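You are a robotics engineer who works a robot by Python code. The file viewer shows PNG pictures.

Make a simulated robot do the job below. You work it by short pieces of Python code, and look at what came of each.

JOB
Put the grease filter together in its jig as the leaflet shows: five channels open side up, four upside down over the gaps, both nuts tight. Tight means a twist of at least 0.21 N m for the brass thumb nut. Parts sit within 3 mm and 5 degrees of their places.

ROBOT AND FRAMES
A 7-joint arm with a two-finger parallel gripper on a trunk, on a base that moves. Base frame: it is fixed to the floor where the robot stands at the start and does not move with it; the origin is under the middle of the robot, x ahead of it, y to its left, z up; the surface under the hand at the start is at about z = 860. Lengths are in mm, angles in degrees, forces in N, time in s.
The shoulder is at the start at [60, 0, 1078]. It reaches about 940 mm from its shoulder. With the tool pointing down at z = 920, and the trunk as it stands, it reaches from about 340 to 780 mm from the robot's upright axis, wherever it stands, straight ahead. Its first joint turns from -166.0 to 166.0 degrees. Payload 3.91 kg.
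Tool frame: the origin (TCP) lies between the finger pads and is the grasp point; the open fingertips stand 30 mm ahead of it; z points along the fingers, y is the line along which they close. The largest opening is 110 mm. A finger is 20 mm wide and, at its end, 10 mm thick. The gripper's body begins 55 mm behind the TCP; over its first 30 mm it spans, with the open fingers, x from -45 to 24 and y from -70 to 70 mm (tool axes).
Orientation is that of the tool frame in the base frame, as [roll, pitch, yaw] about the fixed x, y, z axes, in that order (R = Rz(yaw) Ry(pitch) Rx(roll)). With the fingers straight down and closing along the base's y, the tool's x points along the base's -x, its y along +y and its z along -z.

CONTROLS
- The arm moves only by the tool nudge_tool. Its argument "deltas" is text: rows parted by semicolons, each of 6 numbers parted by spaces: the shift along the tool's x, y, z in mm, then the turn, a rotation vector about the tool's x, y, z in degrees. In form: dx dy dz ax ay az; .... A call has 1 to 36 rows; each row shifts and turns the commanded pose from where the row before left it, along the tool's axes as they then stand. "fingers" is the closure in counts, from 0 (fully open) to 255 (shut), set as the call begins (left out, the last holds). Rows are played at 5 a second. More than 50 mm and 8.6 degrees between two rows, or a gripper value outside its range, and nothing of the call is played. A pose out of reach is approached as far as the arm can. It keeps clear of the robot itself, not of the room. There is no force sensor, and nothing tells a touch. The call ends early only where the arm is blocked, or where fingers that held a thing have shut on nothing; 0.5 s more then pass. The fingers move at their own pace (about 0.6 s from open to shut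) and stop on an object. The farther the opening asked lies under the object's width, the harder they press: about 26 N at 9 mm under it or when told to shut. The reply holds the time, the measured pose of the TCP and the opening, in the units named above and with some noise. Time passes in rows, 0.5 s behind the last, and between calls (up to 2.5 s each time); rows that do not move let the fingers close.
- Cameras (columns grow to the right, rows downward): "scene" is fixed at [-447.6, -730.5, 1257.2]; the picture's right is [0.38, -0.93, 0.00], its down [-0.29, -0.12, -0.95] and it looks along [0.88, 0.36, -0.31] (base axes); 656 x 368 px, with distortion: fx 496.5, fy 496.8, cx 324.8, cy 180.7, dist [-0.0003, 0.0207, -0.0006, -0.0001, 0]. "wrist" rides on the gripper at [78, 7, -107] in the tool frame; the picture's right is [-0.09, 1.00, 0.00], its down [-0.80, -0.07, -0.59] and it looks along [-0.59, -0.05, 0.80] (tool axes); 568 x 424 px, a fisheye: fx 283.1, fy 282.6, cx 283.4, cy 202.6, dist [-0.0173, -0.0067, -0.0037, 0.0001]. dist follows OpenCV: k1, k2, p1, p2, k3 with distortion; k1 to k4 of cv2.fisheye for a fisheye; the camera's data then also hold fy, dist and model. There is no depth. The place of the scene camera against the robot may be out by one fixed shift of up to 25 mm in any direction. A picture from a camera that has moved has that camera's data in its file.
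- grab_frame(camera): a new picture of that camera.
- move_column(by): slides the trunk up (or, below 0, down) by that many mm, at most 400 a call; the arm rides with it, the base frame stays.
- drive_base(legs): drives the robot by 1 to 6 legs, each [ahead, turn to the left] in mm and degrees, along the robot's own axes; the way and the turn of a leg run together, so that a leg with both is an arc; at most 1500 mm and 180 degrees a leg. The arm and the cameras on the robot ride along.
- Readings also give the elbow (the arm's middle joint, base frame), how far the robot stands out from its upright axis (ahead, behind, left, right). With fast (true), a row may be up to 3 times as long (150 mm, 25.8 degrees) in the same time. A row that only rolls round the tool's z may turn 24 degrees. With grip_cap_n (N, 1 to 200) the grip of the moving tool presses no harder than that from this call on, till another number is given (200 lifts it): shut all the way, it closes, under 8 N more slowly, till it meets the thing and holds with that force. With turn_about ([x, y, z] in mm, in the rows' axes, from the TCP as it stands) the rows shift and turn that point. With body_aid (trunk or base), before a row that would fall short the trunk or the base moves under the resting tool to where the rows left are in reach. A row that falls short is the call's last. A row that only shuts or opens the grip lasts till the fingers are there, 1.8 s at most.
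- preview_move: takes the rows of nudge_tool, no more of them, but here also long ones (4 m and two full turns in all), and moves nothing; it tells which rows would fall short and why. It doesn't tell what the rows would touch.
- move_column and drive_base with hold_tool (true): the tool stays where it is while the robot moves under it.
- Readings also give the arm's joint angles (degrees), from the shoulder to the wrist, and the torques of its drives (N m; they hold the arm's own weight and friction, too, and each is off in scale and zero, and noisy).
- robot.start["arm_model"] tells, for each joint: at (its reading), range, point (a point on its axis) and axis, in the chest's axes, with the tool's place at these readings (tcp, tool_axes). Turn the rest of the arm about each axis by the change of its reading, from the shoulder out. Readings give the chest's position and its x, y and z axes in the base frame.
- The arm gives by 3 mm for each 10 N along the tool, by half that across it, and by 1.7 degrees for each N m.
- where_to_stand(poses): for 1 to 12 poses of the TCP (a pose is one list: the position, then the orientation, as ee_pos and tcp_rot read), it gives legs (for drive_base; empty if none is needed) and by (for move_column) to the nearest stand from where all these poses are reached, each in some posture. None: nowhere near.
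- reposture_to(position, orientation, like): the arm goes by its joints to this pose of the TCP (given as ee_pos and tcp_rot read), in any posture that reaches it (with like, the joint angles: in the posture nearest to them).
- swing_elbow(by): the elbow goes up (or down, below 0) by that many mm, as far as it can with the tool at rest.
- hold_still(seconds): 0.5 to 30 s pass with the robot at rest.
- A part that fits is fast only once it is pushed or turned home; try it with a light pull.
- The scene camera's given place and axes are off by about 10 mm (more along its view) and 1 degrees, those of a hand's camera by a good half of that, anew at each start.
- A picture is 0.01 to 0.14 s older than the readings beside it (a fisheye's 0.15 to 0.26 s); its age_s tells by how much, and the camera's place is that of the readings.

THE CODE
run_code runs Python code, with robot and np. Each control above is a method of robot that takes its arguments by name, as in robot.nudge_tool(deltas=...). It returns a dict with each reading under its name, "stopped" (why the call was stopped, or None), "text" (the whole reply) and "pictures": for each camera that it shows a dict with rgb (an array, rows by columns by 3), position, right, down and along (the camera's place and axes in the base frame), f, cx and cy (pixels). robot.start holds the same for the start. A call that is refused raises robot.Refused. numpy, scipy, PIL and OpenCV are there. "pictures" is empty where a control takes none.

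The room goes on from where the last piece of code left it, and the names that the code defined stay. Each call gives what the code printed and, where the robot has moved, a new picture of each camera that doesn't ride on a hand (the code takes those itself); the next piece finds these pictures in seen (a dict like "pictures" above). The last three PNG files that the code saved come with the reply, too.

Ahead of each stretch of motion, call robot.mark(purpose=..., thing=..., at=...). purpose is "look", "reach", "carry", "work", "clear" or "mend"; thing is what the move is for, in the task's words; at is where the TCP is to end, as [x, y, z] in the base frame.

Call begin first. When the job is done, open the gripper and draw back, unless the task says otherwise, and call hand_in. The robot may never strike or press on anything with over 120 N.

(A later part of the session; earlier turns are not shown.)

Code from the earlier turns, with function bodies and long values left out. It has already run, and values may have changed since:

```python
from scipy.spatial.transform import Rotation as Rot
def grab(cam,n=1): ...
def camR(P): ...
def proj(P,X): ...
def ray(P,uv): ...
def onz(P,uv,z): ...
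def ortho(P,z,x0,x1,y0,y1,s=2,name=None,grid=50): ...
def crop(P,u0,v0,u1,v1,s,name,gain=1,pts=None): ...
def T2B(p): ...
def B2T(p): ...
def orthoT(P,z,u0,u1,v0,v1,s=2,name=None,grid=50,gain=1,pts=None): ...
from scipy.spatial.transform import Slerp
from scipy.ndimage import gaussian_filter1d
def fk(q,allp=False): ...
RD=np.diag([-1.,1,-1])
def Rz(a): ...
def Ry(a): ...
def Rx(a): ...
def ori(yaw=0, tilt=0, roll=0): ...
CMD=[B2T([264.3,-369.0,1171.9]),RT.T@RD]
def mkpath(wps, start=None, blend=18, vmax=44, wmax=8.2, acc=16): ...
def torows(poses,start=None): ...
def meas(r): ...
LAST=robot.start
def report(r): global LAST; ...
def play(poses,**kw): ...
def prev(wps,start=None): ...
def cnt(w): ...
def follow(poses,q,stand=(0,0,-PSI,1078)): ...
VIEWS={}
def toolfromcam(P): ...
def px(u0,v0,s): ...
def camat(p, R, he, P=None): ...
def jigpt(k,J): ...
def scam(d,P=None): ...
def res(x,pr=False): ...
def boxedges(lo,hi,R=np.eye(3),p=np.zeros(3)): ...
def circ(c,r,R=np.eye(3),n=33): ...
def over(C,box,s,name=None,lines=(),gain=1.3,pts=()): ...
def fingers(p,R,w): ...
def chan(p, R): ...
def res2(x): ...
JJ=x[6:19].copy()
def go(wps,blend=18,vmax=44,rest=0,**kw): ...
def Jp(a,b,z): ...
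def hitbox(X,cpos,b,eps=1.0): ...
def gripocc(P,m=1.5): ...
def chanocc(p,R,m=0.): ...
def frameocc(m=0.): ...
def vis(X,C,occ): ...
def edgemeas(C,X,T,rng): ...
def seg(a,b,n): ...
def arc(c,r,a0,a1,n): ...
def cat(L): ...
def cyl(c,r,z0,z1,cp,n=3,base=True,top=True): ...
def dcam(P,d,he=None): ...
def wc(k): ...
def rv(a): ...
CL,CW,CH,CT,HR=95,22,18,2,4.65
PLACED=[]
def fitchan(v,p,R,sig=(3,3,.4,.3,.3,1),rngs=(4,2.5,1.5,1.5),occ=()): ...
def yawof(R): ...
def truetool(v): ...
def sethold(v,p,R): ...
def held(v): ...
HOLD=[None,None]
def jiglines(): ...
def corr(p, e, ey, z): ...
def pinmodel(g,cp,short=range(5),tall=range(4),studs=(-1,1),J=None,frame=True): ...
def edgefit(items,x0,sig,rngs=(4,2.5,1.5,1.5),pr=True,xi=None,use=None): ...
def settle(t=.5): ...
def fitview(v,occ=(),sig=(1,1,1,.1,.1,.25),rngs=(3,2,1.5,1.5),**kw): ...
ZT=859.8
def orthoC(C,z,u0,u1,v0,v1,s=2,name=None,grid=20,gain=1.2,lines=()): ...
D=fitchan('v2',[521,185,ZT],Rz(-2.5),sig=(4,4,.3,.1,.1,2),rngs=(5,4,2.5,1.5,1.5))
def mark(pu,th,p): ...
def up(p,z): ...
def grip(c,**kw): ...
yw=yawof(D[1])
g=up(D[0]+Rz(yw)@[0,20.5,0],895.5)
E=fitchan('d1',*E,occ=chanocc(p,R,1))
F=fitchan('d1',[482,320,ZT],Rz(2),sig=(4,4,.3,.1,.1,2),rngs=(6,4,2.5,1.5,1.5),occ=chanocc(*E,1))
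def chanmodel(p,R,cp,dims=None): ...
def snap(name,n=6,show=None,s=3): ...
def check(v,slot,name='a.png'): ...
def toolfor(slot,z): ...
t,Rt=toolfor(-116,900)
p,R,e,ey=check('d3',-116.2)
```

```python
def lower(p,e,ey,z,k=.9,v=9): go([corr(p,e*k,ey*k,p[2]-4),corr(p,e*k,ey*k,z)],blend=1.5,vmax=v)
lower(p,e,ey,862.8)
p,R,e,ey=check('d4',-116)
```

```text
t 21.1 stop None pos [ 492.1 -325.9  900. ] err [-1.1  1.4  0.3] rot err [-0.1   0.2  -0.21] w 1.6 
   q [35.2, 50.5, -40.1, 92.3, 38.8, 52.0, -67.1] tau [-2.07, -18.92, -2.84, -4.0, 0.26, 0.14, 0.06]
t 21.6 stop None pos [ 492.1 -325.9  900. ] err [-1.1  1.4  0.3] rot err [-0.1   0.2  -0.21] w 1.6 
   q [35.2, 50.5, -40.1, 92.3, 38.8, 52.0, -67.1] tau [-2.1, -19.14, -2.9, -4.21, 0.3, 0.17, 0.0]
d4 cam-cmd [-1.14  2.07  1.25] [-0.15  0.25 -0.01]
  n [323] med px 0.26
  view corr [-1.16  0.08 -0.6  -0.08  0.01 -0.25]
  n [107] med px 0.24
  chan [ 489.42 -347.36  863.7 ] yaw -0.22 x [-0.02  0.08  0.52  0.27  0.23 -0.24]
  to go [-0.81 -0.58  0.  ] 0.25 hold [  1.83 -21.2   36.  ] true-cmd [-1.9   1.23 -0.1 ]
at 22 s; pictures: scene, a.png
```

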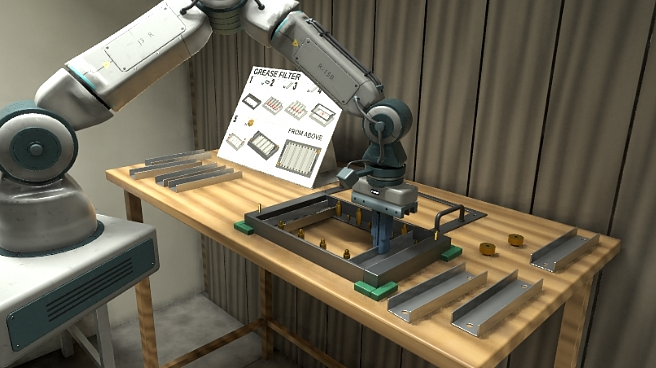

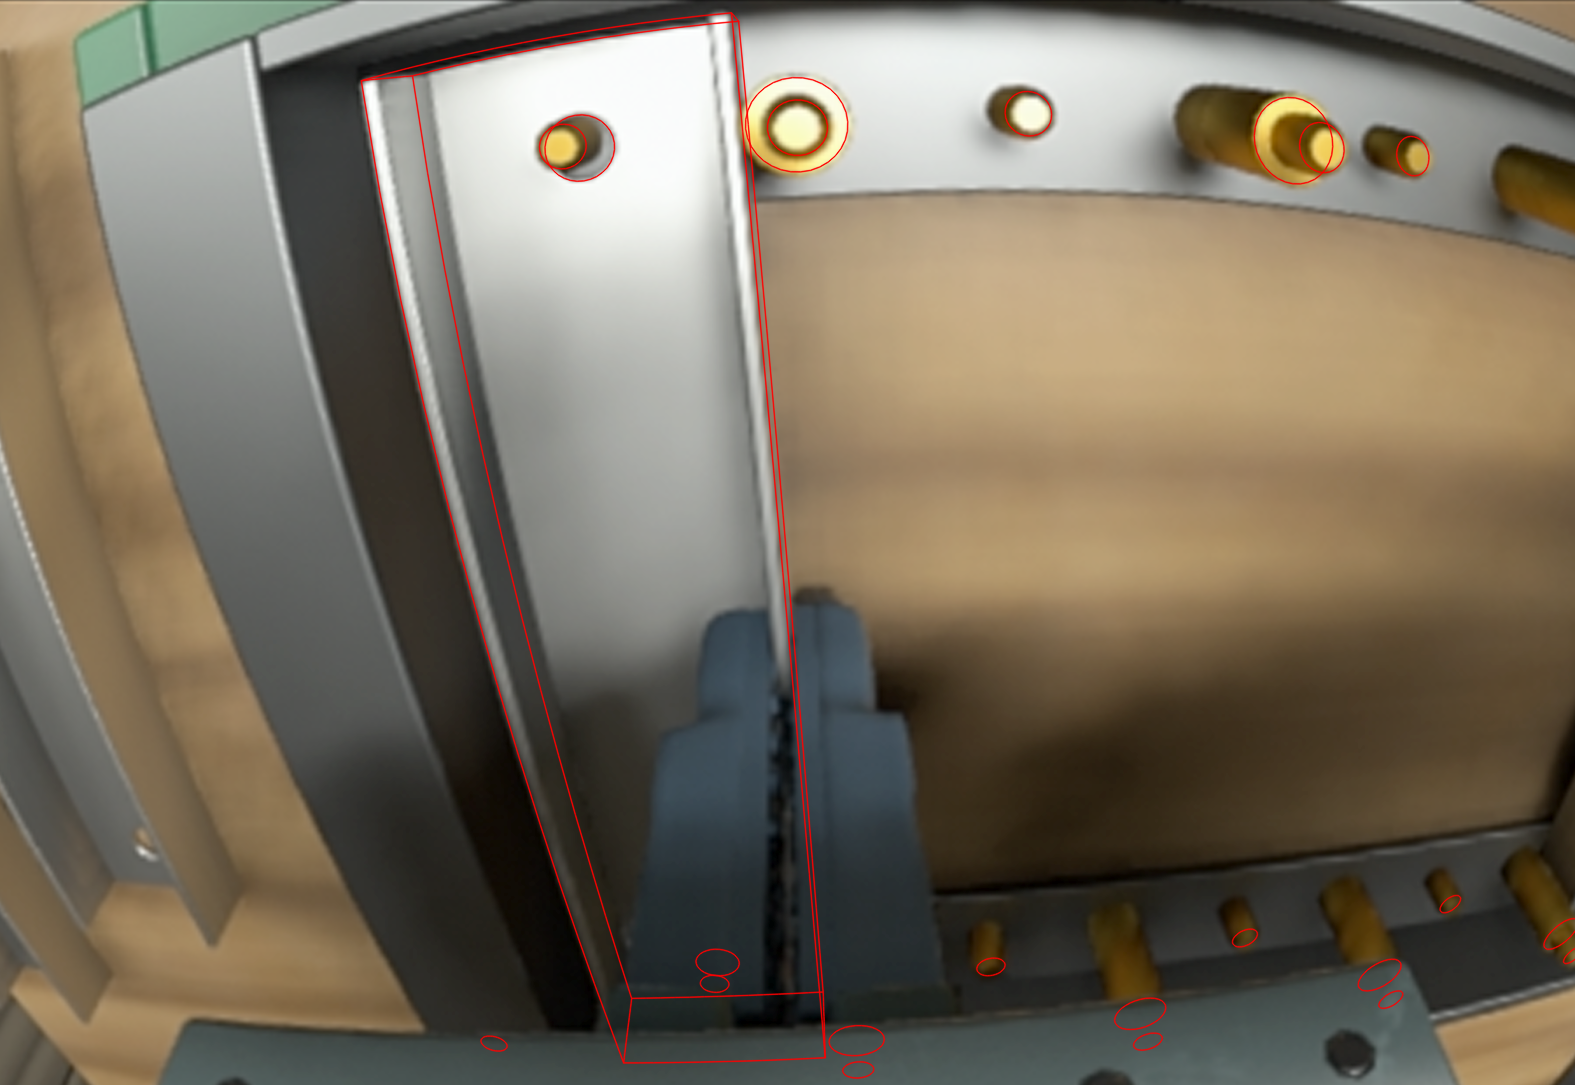

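```python
PLACED.append((p,R))
mark('clear','second channel',CMD[0]); grip(cnt(22))
yw=-1.8; g=np.array([484.6,253,895.]); mark('reach','third channel',g)
go([(up(CMD[0],968),CMD[1]),(up(g,958),ori(yw)),(g,ori(yw),22)],blend=12,fingers=cnt(58))
grip(255); P=snap('e1')
p,R=fitchan('e1',up(P['tp'],ZT),Rz(yw),sig=(3,1,.4,.3,.3,.5),rngs=(3,2,1.5,1.5)); sethold('e1',p,R); print(HOLD[0])
F=fitchan('e1',*F,occ=chanocc(p,R,1)); G=fitchan('e1',[455,403,ZT],Rz(-5),sig=(4,4,.3,.1,.1,2),rngs=(7,4,2.5,1.5,1.5),occ=chanocc(*F,1))
over(wc('e1'),(0,0,568,320),3.2,'a.png',chan(p,R)+chan(*G)+chan(*F));
```

```text
t 22.4 stop None pos [ 492.7 -326.7  899.8] err [-0.4  0.6  0.1] rot err [-0.1   0.2  -0.11] w 22.0 
   q [35.2, 50.5, -40.1, 92.3, 38.8, 52.0, -67.1] tau [0.29, -18.83, -3.71, -3.5, -0.11, 0.05, 0.06]
t 26.7 stop None pos [483.7 254.  892. ] err [-0.9  1.  -3. ] rot err [-0.21 -0.19  0.1 ] w 57.6 
   q [-35.6, 43.5, -40.4, 108.9, 40.5, 43.0, -3.2] tau [-0.36, -16.6, -3.29, -2.82, -0.1, -0.01, 0.02]
t 27.7 stop None pos [483.4 253.5 893.9] err [-1.2  0.5 -1.1] rot err [-0.3  -0.09 -0.  ] w 43.4 
   q [-35.7, 43.4, -40.5, 108.8, 40.4, 43.1, -3.0] tau [-0.22, -15.65, -3.14, -3.33, -0.16, 0.27, 0.07]
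e1 cam-cmd [-0.82  1.1  -1.12] [-0.27 -0.1   0.02]
  n [151] med px 0.37
  chan [483.92 253.17 859.96] yaw -1.46 x [-0.01 -0.38  0.16  0.49 -0.34  0.34]
[ 0.03859724 -0.2620796  34.30540271]
  n [106] med px 0.21
  chan [479.46 317.24 860.91] yaw 3.17 x [-0.44 -2.28  0.92 -0.05  0.29  0.76]
  n [103] med px 0.47
  chan [454.9  407.56 860.29] yaw -3.97 x [-0.1   4.56  0.49  0.11  0.01  1.03]
at 28 s; pictures: scene, a.png
```

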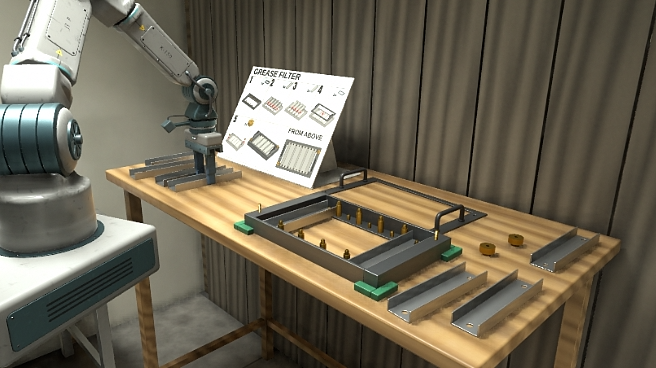

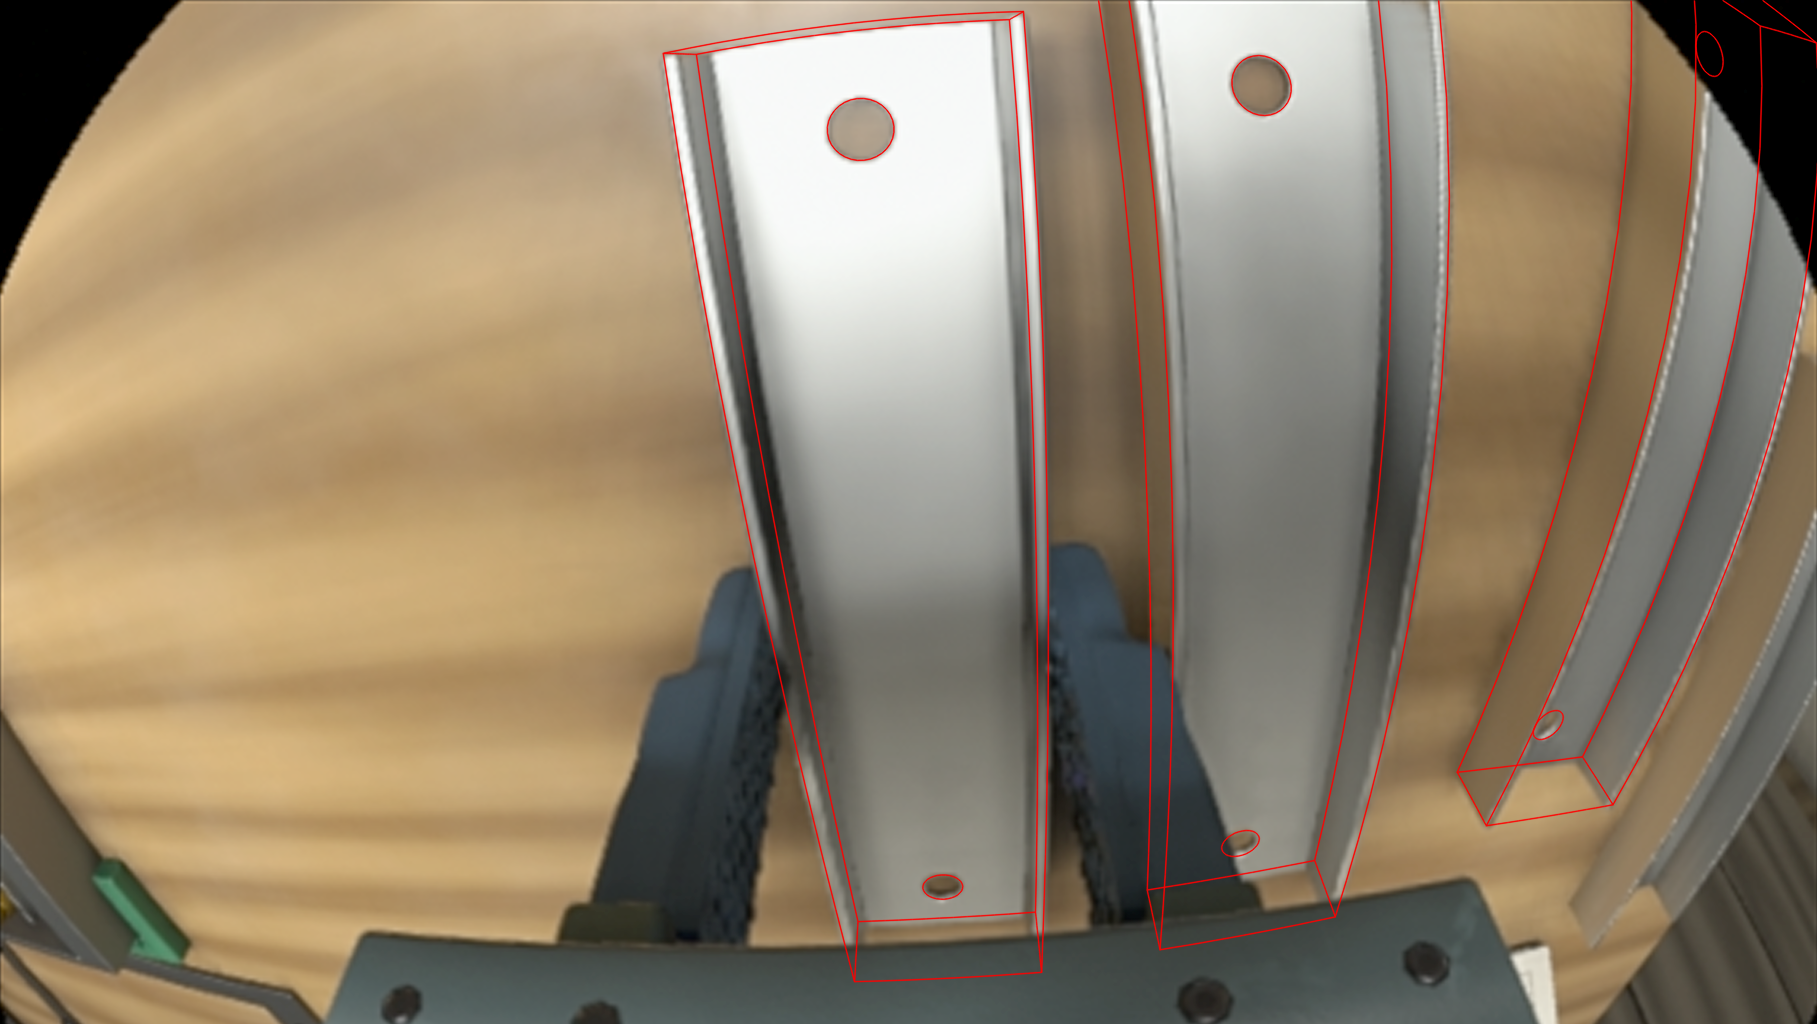

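```python
import inspect
_mk=mkpath
def mkpath(wps,start=None,blend=18,vmax=44,wmax=8.2,acc=16,dec=7):
    p0,R0=start or CMD
    ps=[np.array(p0,float)];qs=[Rot.from_matrix(R0).as_quat()];vs=[vmax];k=44/wmax
    for w in wps:
        p1=np.array(w[0],float);R1=w[1];v=w[2] if len(w)>2 else vmax
        a=Rot.from_matrix(R0.T@R1).as_rotvec(); L=max(np.linalg.norm(p1-p0),np.degrees(np.linalg.norm(a))*k); n=max(2,int(L*2))
        for i in range(1,n+1):
            ps.append(p0+(p1-p0)*i/n); q=Rot.from_matrix(R0@Rot.from_rotvec(a*i/n).as_matrix()).as_quat()
            qs.append(q if q@qs[-1]>0 else -q); vs.append(v)
        p0,R0=p1,R1
    A=np.c_[np.array(ps),np.array(qs)]; vs=np.array(vs,float); vs[0]=vs[1]
    if blend and len(wps)>1:
        m=min(len(A)-1,int(blend*2*3)); B=np.r_[2*A[0]-A[m:0:-1],A,2*A[-1]-A[-2:-m-2:-1]]
        B=gaussian_filter1d(B,blend*2,axis=0,radius=m)[m:m+len(A)]; B[0]=A[0];B[-1]=A[-1];A=B
    Rs=Rot.from_quat(A[:,3:])
    ds=np.maximum(np.linalg.norm(np.diff(A[:,:3],axis=0),axis=1),np.degrees((Rs[:-1].inv()*Rs[1:]).magnitude())*k)+1e-9
    v=vs.copy(); v[0]=min(3,v.min()); v[-1]=min(.5,v.min())
    for i in range(1,len(v)): v[i]=min(v[i],np.sqrt(v[i-1]**2+2*acc*ds[i-1]))
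    for i in range(len(v)-2,-1,-1): v[i]=min(v[i],np.sqrt(v[i+1]**2+2*(dec if v[i+1]<15 else 12)*ds[i]))
    t=np.r_[0,np.cumsum(2*ds/(v[1:]+v[:-1]))]; n=int(np.ceil(t[-1])); tt=np.minimum(np.arange(1,n+1)*t[-1]/n,t[-1])
    P=np.stack([np.interp(tt,t,A[:,j]) for j in range(3)],1); RR=Slerp(t,Rs)(tt).as_matrix()
    return list(zip(P,RR))
def carry(slot,thing,zh=895,zf=863,bias=(1.3,0,0),ztop=968,via=()):
    t,Rt=toolfor(slot,zh); t=t+bias; mark('carry',thing,toolfor(slot,zf)[0])
    go([(up(CMD[0],ztop),CMD[1])]+list(via)+[(up(t,ztop),Rt),(t,Rt)],blend=11)
carry(-58,'third channel')
p,R,e,ey=check('e2',-58)
```

```text
t 32.0 stop None pos [ 488.3 -289.   931. ] err [-1.6  0.7  1.7] rot err [-0.1  -0.3  -0.24] w 43.4 
   q [29.3, 45.3, -43.0, 97.8, 38.1, 52.2, -64.7] tau [-0.78, -17.46, -3.74, -4.0, -0.18, 0.11, 0.09]
t 32.5 stop None pos [ 488.3 -288.8  931.2] err [-1.7  0.9  1.9] rot err [-0.1  -0.3  -0.24] w 43.4 
   q [29.3, 45.3, -43.0, 97.7, 38.1, 52.2, -64.7] tau [-0.21, -17.68, -3.73, -3.91, -0.11, 0.06, 0.05]
e2 cam-cmd [-1.55 -0.08  2.28] [-0.08 -0.35 -0.14]
  n [329] med px 0.25
  view corr [ 0.35  0.05 -1.05 -0.06 -0.03 -0.25]
  n [146] med px 0.24
  chan [ 488.96 -289.67  896.47] yaw -0.16 x [ 0.12 -0.09  0.42 -0.18  0.19 -0.09]
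  to go [-0.38 -0.27  0.  ] 0.19 hold [-0.09 -0.35 33.88] true-cmd [-1.25  0.44  1.04]
at 32 s; pictures: scene, a.png
```

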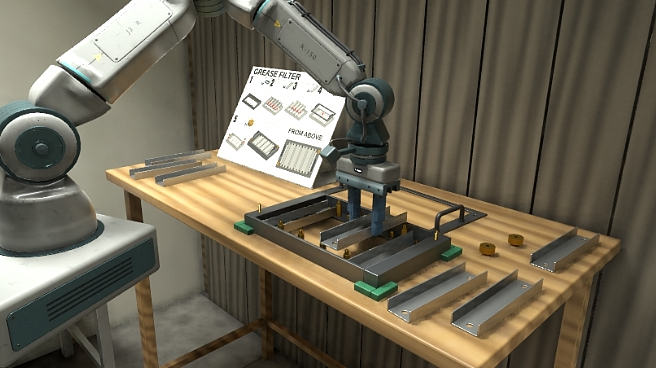

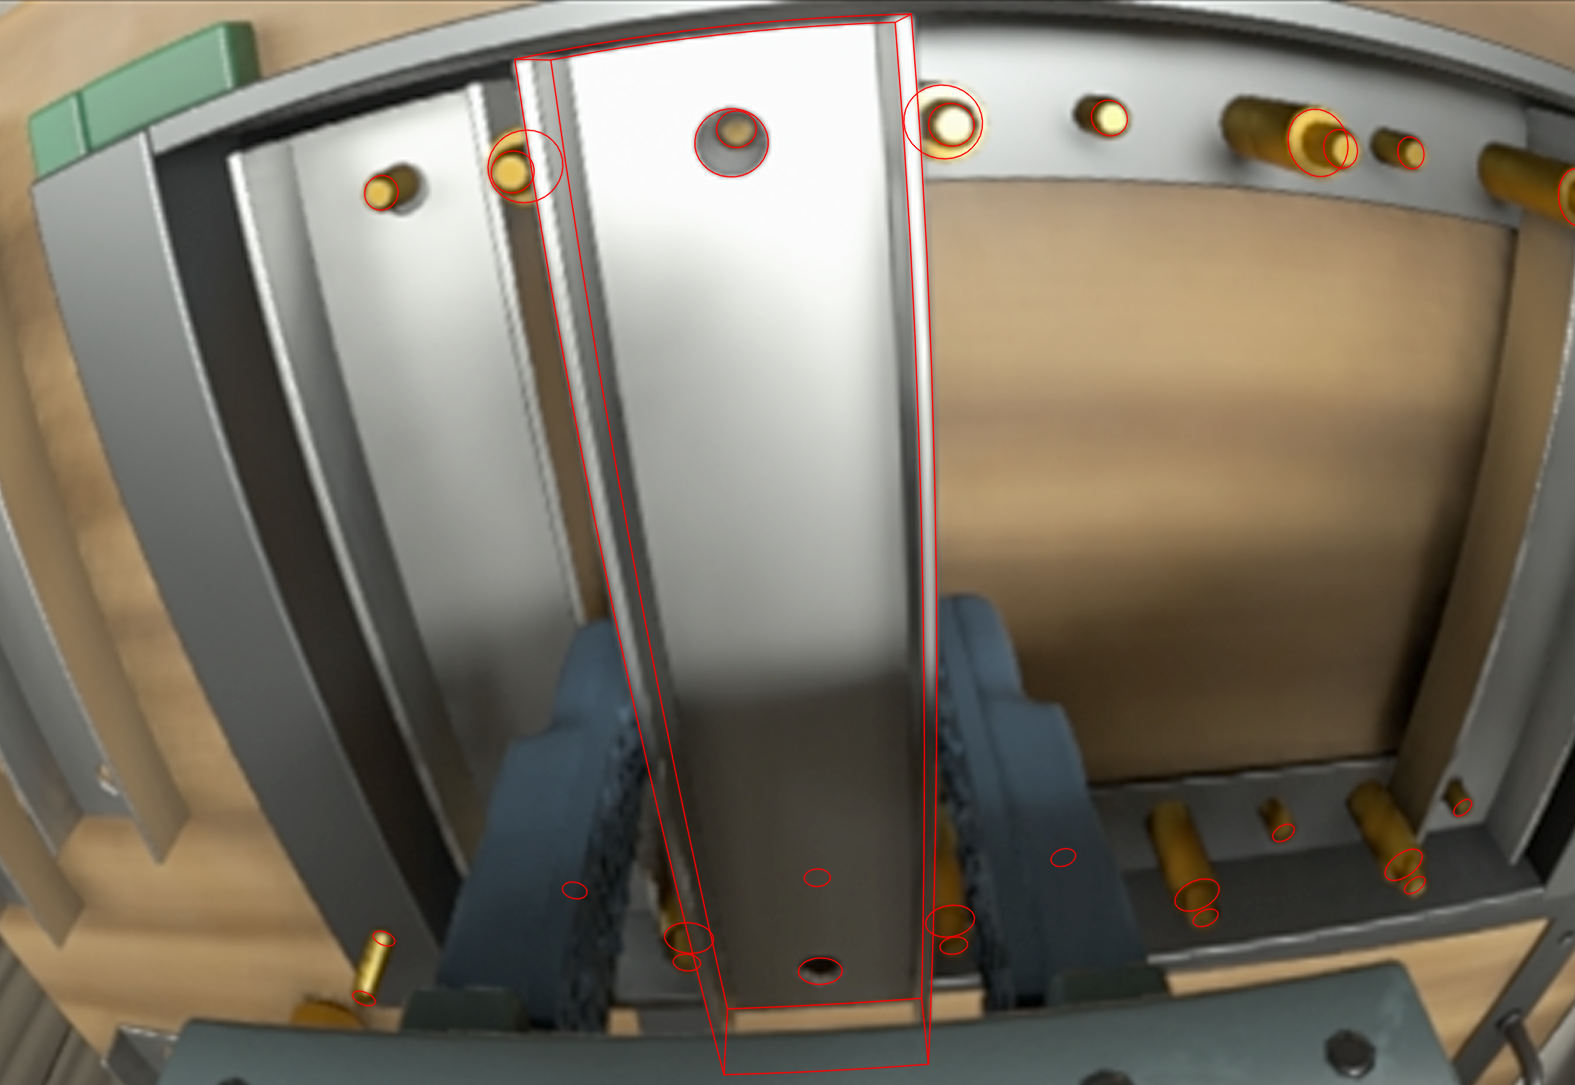

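```python
lower(p,e,ey,863.3,k=.7)
p,R,e,ey=check('e3',-58)
```

```text
t 33.7 stop None pos [ 487.8 -291.   897.7] err [-1.9 -1.1  1.6] rot err [-0.1  -0.2  -0.37] w 43.4 
   q [31.1, 48.1, -40.3, 98.4, 40.0, 48.7, -66.2] tau [-0.09, -17.35, -3.96, -3.61, -0.16, 0.0, 0.08]
t 34.2 stop None pos [ 487.8 -291.   897.6] err [-1.9 -1.1  1.5] rot err [-0.1  -0.2  -0.37] w 43.4 
   q [31.1, 48.1, -40.4, 98.3, 40.0, 48.8, -66.2] tau [-0.04, -17.93, -3.84, -3.74, -0.14, -0.06, 0.08]
e3 cam-cmd [-0.73 -0.08  1.19] [ 0.03 -0.17 -0.21]
  n [306] med px 0.27
  view corr [-1.2  -0.07 -0.16 -0.09 -0.11 -0.32]
  n [151] med px 0.36
  chan [ 487.52 -290.6   863.37] yaw -0.06 x [-0.28  0.14  0.38  0.07 -0.12  0.03]
  to go [1.05 0.67 0.  ] 0.1 hold [ 0.19 -0.21 33.5 ] true-cmd [-2.07 -0.47  0.73]
at 34 s; pictures: scene, a.png
```

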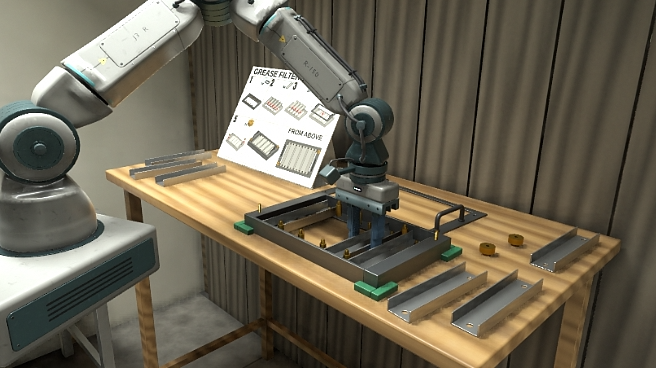

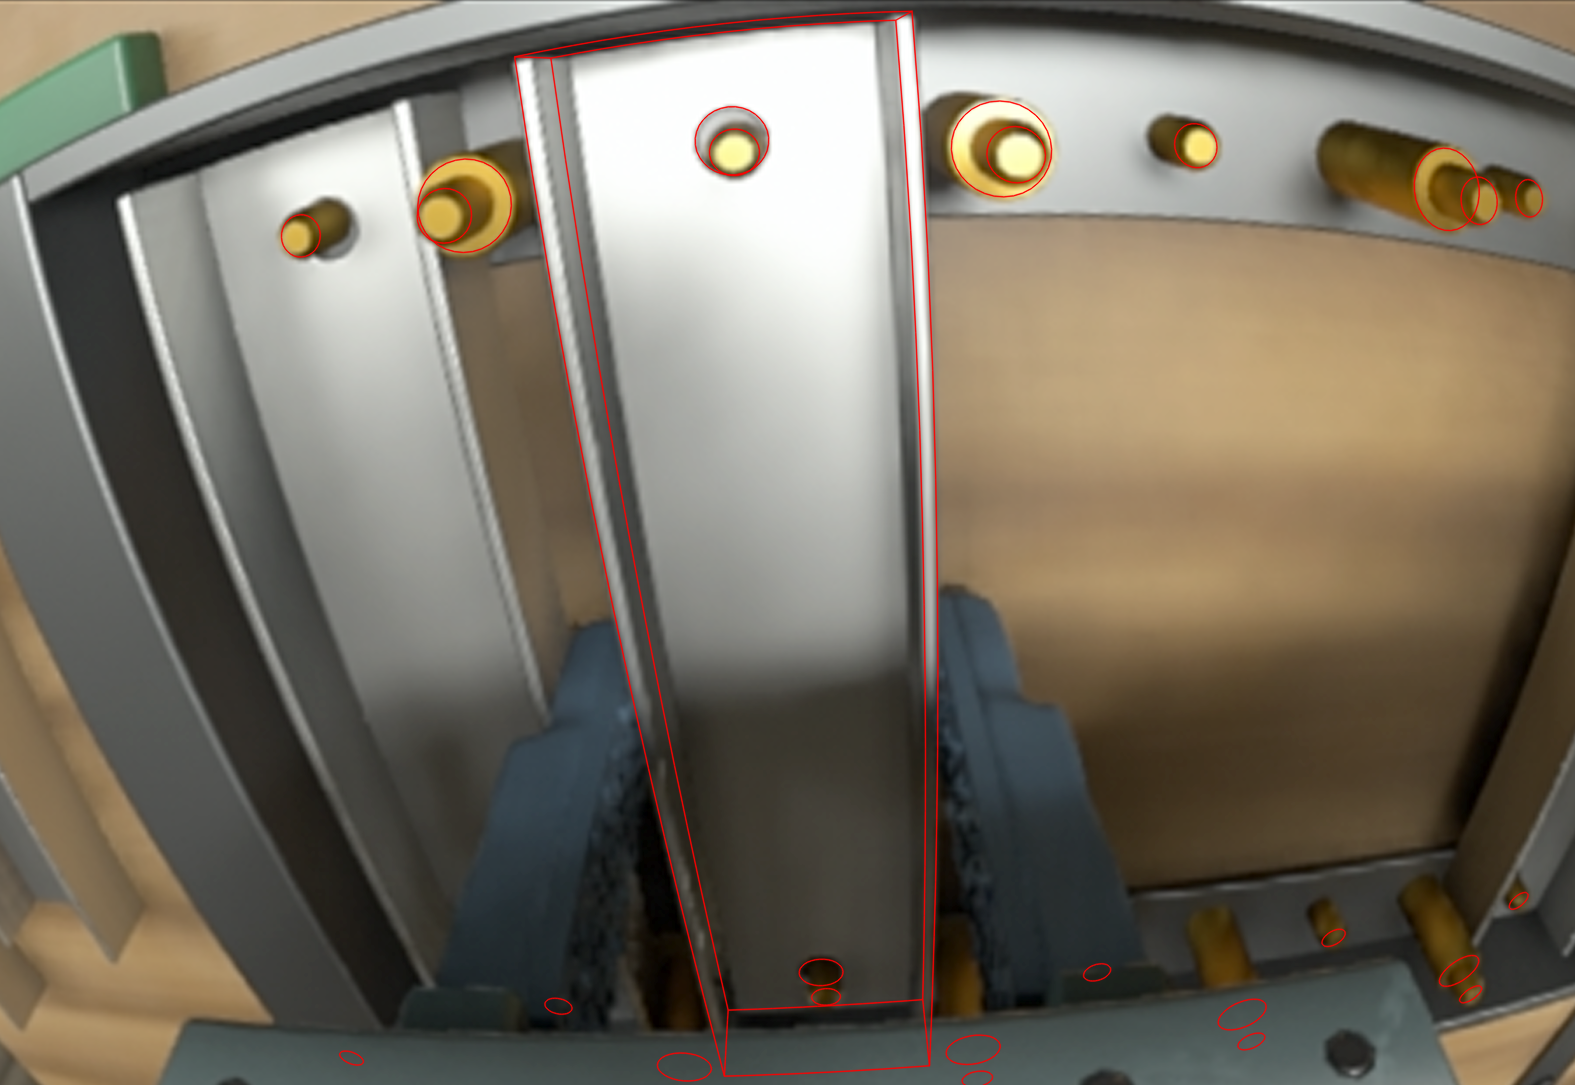

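```python
PLACED.append((p,R))
mark('clear','third channel',CMD[0]); grip(cnt(48))
yw=2.9; g=np.array([480,318,895.]); mark('reach','fourth channel',g)
go([(up(CMD[0],920),CMD[1],20),(up(CMD[0],970),CMD[1]),((484,150,965),ori(2)),(up(g,935),ori(yw))],blend=12)
settle(); P=snap('f0')
F=fitchan('f0',*F); G=fitchan('f0',*G,occ=chanocc(*F,1)); H=fitchan('f0',[530,483,ZT],Rz(-3),sig=(4,4,.3,.1,.1,2),rngs=(7,4,2.5,1.5,1.5),occ=chanocc(*G,1))
over(wc('f0'),(0,0,568,424),3,'a.png',chan(*H)+chan(*G)+chan(*F));
```

```text
t 34.8 stop None pos [ 487.8 -291.5  897.5] err [-1.9 -1.7  1.4] rot err [-0.1  -0.2  -0.37] w 48.1 
   q [31.1, 48.1, -40.4, 98.3, 40.0, 48.8, -66.2] tau [-0.13, -17.34, -3.41, -3.53, -0.02, 0.05, 0.02]
t 39.2 stop None pos [478.8 317.7 934.6] err [-1.2 -0.3 -0.4] rot err [-0.1 -0.  -0.1] w 48.1 
   q [-42.5, 42.7, -43.0, 101.8, 36.7, 50.5, 3.2] tau [-0.1, -16.79, -3.17, -3.48, -0.05, -0.05, 0.02]
t 39.7 stop None pos [478.9 317.6 934.7] err [-1.1 -0.4 -0.3] rot err [-0.  -0.  -0.1] w 48.1 
   q [-42.4, 42.6, -43.0, 101.8, 36.8, 50.5, 3.1] tau [-0.05, -16.55, -3.27, -3.66, -0.13, 0.06, 0.05]
f0 cam-cmd [-1.85  1.31  0.44] [-0.05 -0.02 -0.27]
  n [200] med px 0.25
  chan [479.54 317.07 859.42] yaw 3.0 x [ 0.08 -0.17 -1.48  0.15 -0.44 -0.17]
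  n [153] med px 0.14
  chan [453.98 406.65 860.09] yaw -4.69 x [-0.92 -0.92 -0.2  -0.09  0.4  -0.72]
  n [130] med px 0.36
  chan [529.49 478.25 859.94] yaw -1.79 x [-0.51 -4.75  0.14  0.07  0.08  1.21]
at 40 s; pictures: scene, a.png
```

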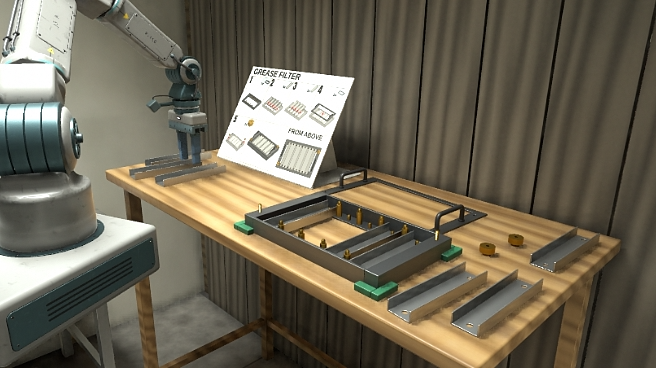

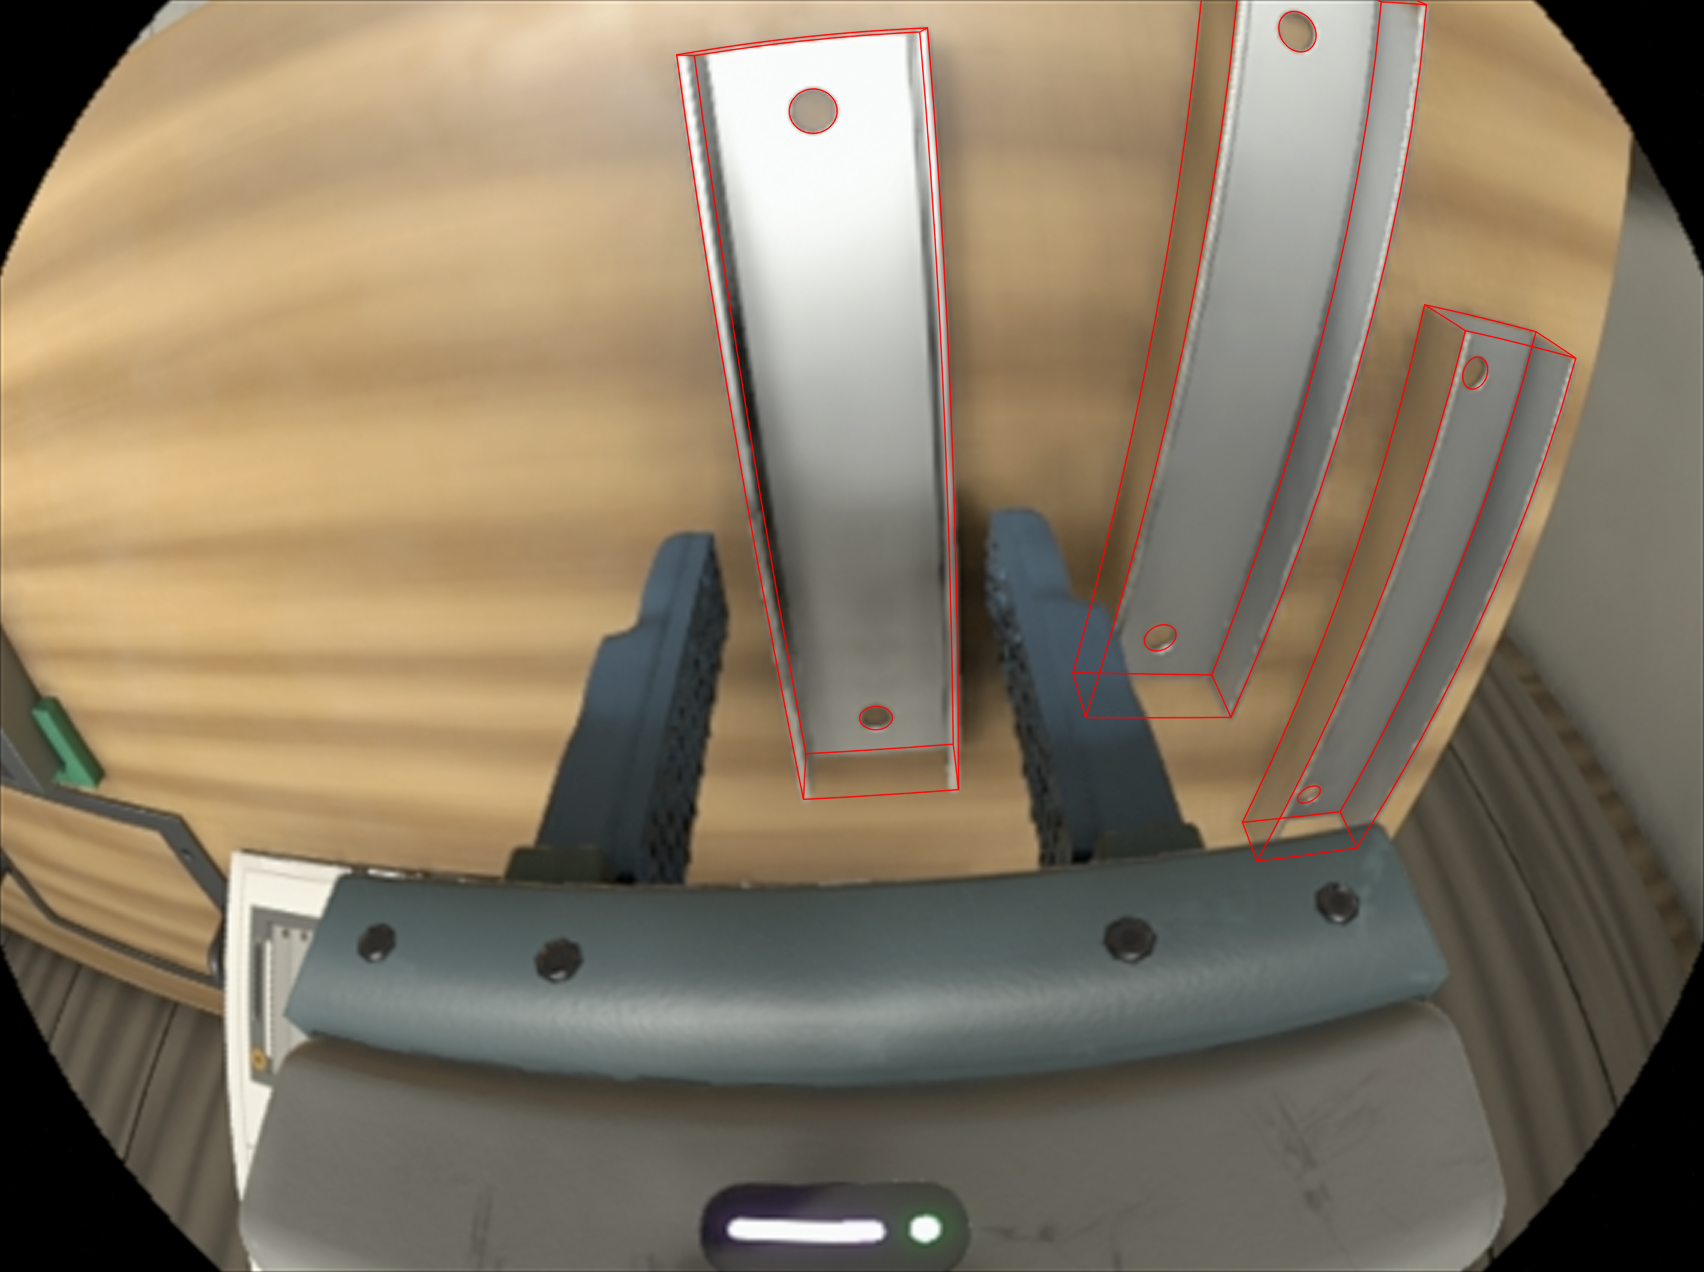

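```python
def pick(v,c,z=895,w=62,R0=None):
    yw=yawof(c[1]); go([(up(c[0]+[.8,0,0],z),ori(yw))],vmax=18,fingers=cnt(w)); grip(255); P=snap(v)
    p,R=fitchan(v,[c[0][0],P['tp'][1]-.2,c[0][2]],c[1],sig=(3,1,.4,.3,.3,.5),rngs=(3,2,1.5,1.5)); sethold(v,p,R); print('  hold',HOLD[0].round(2))
    assert 42<P['w']<45
pick('f1',(up(F[0],ZT),Rz(3)))
carry(0,'fourth channel')
p,R,e,ey=check('f2',0)
```

```text
t 41.0 stop None pos [479.  317.5 893.4] err [-1.4  0.4 -1.6] rot err [-0.  -0.  -0.2] w 62.5 
   q [-40.0, 46.2, -39.5, 102.4, 39.5, 46.2, 1.1] tau [-0.58, -17.66, -3.35, -3.17, -0.11, -0.03, 0.08]
t 41.9 stop None pos [478.7 318.3 894.6] err [-1.6  1.3 -0.4] rot err [0.  0.  0.1] w 43.3 
   q [-40.0, 46.1, -39.4, 102.4, 39.3, 46.2, 0.9] tau [-0.83, -16.99, -3.4, -3.14, -0.04, -0.03, 0.11]
f1 cam-cmd [-0.79  2.12 -0.17] [ 0.01 -0.1   0.12]
  n [149] med px 0.37
  chan [479.26 317.81 859.61] yaw 2.83 x [-0.29 -0.18 -0.19  0.27 -0.25 -0.17]
  hold [ 0.32 -0.37 35.2 ]
t 46.1 stop None pos [ 490.6 -233.5  929.6] err [ 0.4 -2.  -0.6] rot err [ 0.2  -0.1  -0.14] w 43.3 
   q [21.8, 42.3, -43.7, 104.5, 38.2, 49.2, -61.0] tau [0.08, -16.52, -3.35, -3.41, -0.06, -0.01, 0.03]
t 46.6 stop None pos [ 490.5 -233.4  929.6] err [ 0.4 -1.9 -0.6] rot err [ 0.1  -0.1  -0.14] w 43.3 
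   q [21.8, 42.3, -43.7, 104.5, 38.2, 49.2, -61.0] tau [-0.35, -16.57, -3.59, -3.71, -0.12, 0.08, 0.08]
f2 cam-cmd [-0.94  0.41 -0.68] [ 0.2   0.04 -0.1 ]
  n [310] med px 0.25
  view corr [-0.68  1.75 -1.12  0.03 -0.05 -0.33]
  n [149] med px 0.27
  chan [ 489.11 -230.5   893.62] yaw -0.54 x [ 0.1   0.09  0.17  0.15 -0.13  0.08]
  to go [-0.57 -1.44  0.  ] 0.58 hold [ 0.22 -0.28 35.03] true-cmd [-0.87  1.26 -1.55]
at 47 s; pictures: scene, a.png
```

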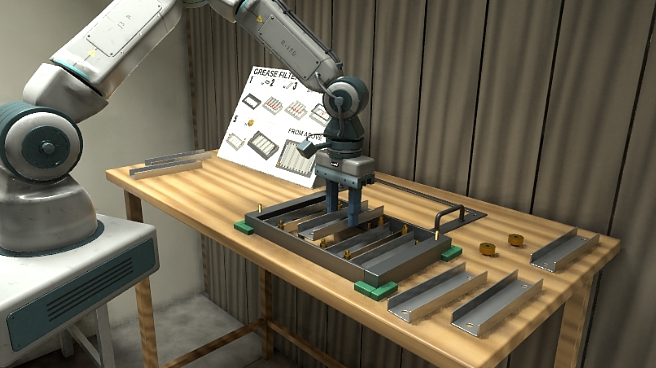

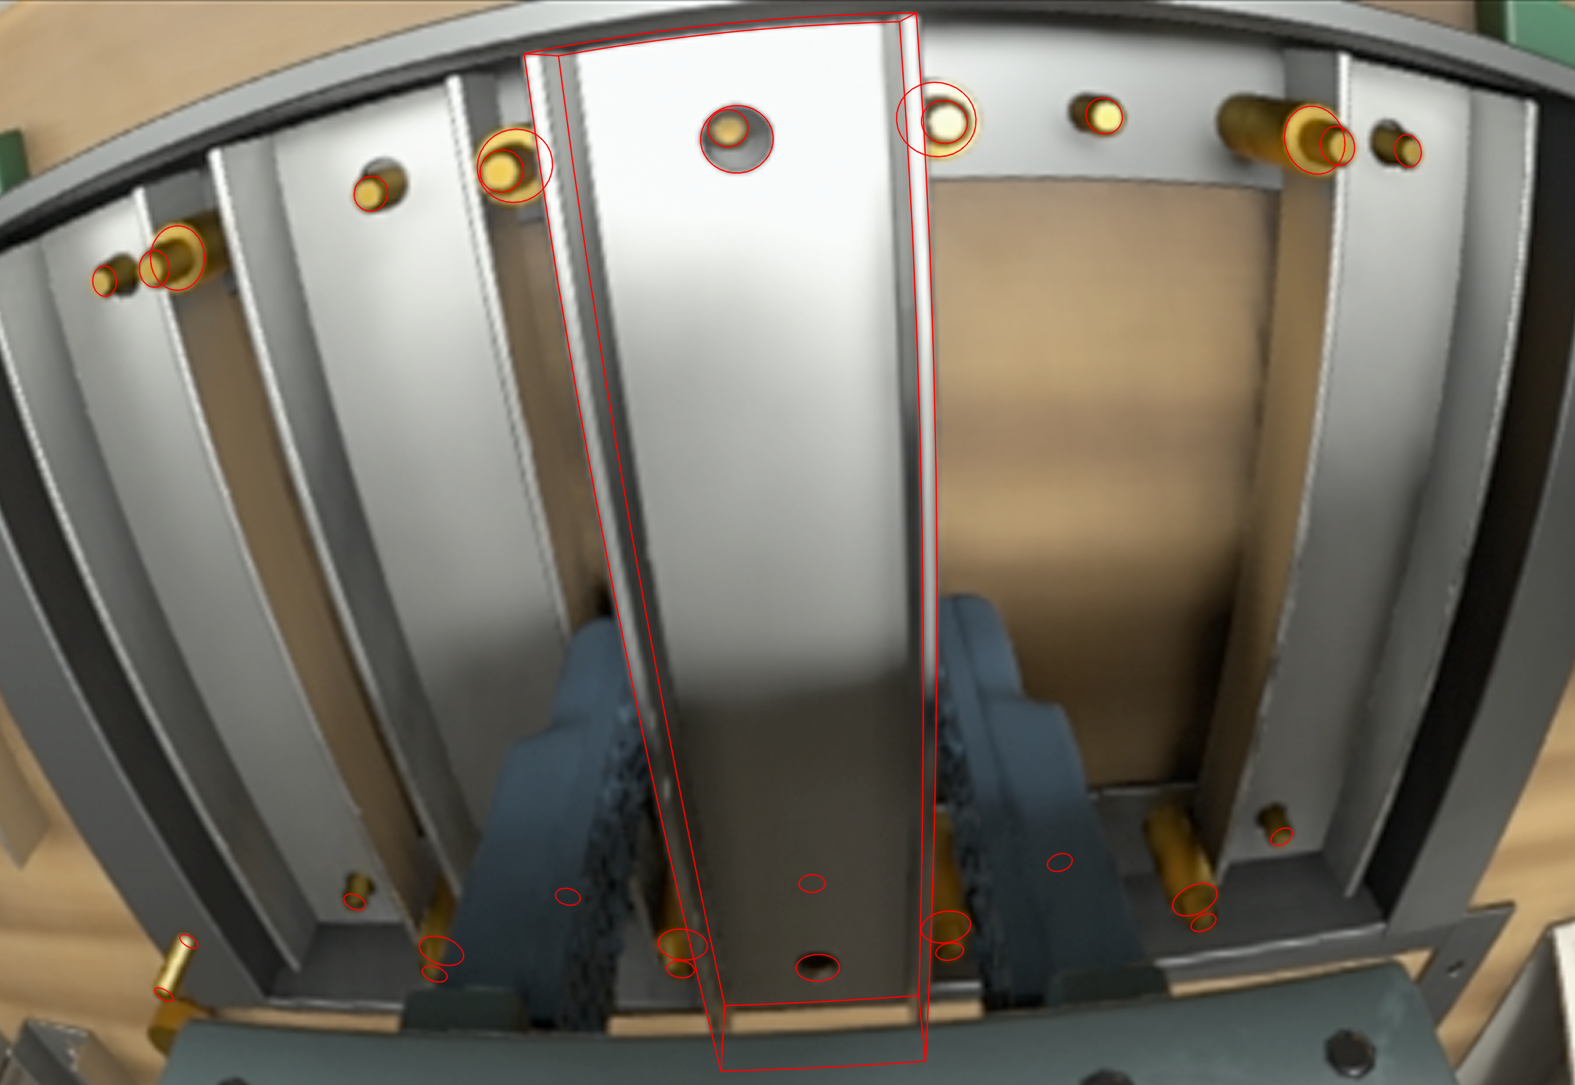

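```python
go([corr(p,e*.85,ey*.9,890.5)],vmax=4)
p,R,e,ey=check('f3',0)
if abs(e[1])+1.4*abs(ey)<1.1 and abs(e[0])<1.3:
    lower(p,e,ey,863.3,k=.7); p,R,e,ey=check('f4',0)
```

```text
t 47.3 stop None pos [ 487.6 -233.3  927.7] err [-2.  -0.5  0.6] rot err [ 0.2   0.   -0.16] w 43.3 
   q [22.2, 42.4, -43.4, 104.5, 38.2, 48.9, -61.7] tau [0.19, -16.07, -3.45, -3.43, -0.07, -0.04, 0.05]
t 47.8 stop None pos [ 487.5 -233.3  927.6] err [-2.1 -0.5  0.5] rot err [ 0.3   0.   -0.16] w 43.3 
   q [22.2, 42.4, -43.4, 104.6, 38.2, 48.9, -61.7] tau [0.0, -16.72, -3.49, -3.81, -0.1, 0.04, 0.09]
f3 cam-cmd [-1.07 -0.1   0.12] [ 0.28 -0.02 -0.15]
  n [308] med px 0.26
  view corr [-0.15  1.49 -0.71 -0.04 -0.06 -0.3 ]
  n [146] med px 0.26
  chan [ 488.26 -231.66  891.6 ] yaw 0.01 x [-0.01  0.02  0.05  0.04  0.01  0.03]
  to go [ 0.28 -0.28  0.  ] 0.03 hold [ 0.23 -0.25 34.98] true-cmd [-1.22  1.29 -0.5 ]
t 48.9 stop None pos [ 488.3 -233.3  898.9] err [-1.6 -0.3  0.1] rot err [ 0.3   0.   -0.17] w 43.3 
   q [23.9, 44.8, -40.9, 105.0, 40.3, 45.9, -63.3] tau [-0.33, -17.17, -3.48, -3.32, -0.11, 0.01, 0.06]
t 49.4 stop None pos [ 488.4 -233.3  899.3] err [-1.5 -0.3  0.5] rot err [ 0.3   0.   -0.17] w 43.3 
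   q [23.9, 44.8, -40.9, 105.0, 40.3, 45.9, -63.2] tau [-0.26, -17.24, -3.36, -3.36, -0.15, 0.05, 0.07]
f4 cam-cmd [-1.22 -0.22  0.06] [ 0.33 -0.05 -0.14]
  n [293] med px 0.24
  view corr [-0.76  1.37 -0.62 -0.05 -0.02 -0.31]
  n [146] med px 0.41
  chan [ 487.82 -231.86  863.39] yaw -0.0 x [-0.18  0.08  0.01  0.29  0.03 -0.03]
  to go [ 0.72 -0.08  0.  ] 0.04 hold [ 0.41 -0.17 34.96] true-cmd [-1.66  1.2  -0.43]
at 49 s; pictures: scene, a.png
```

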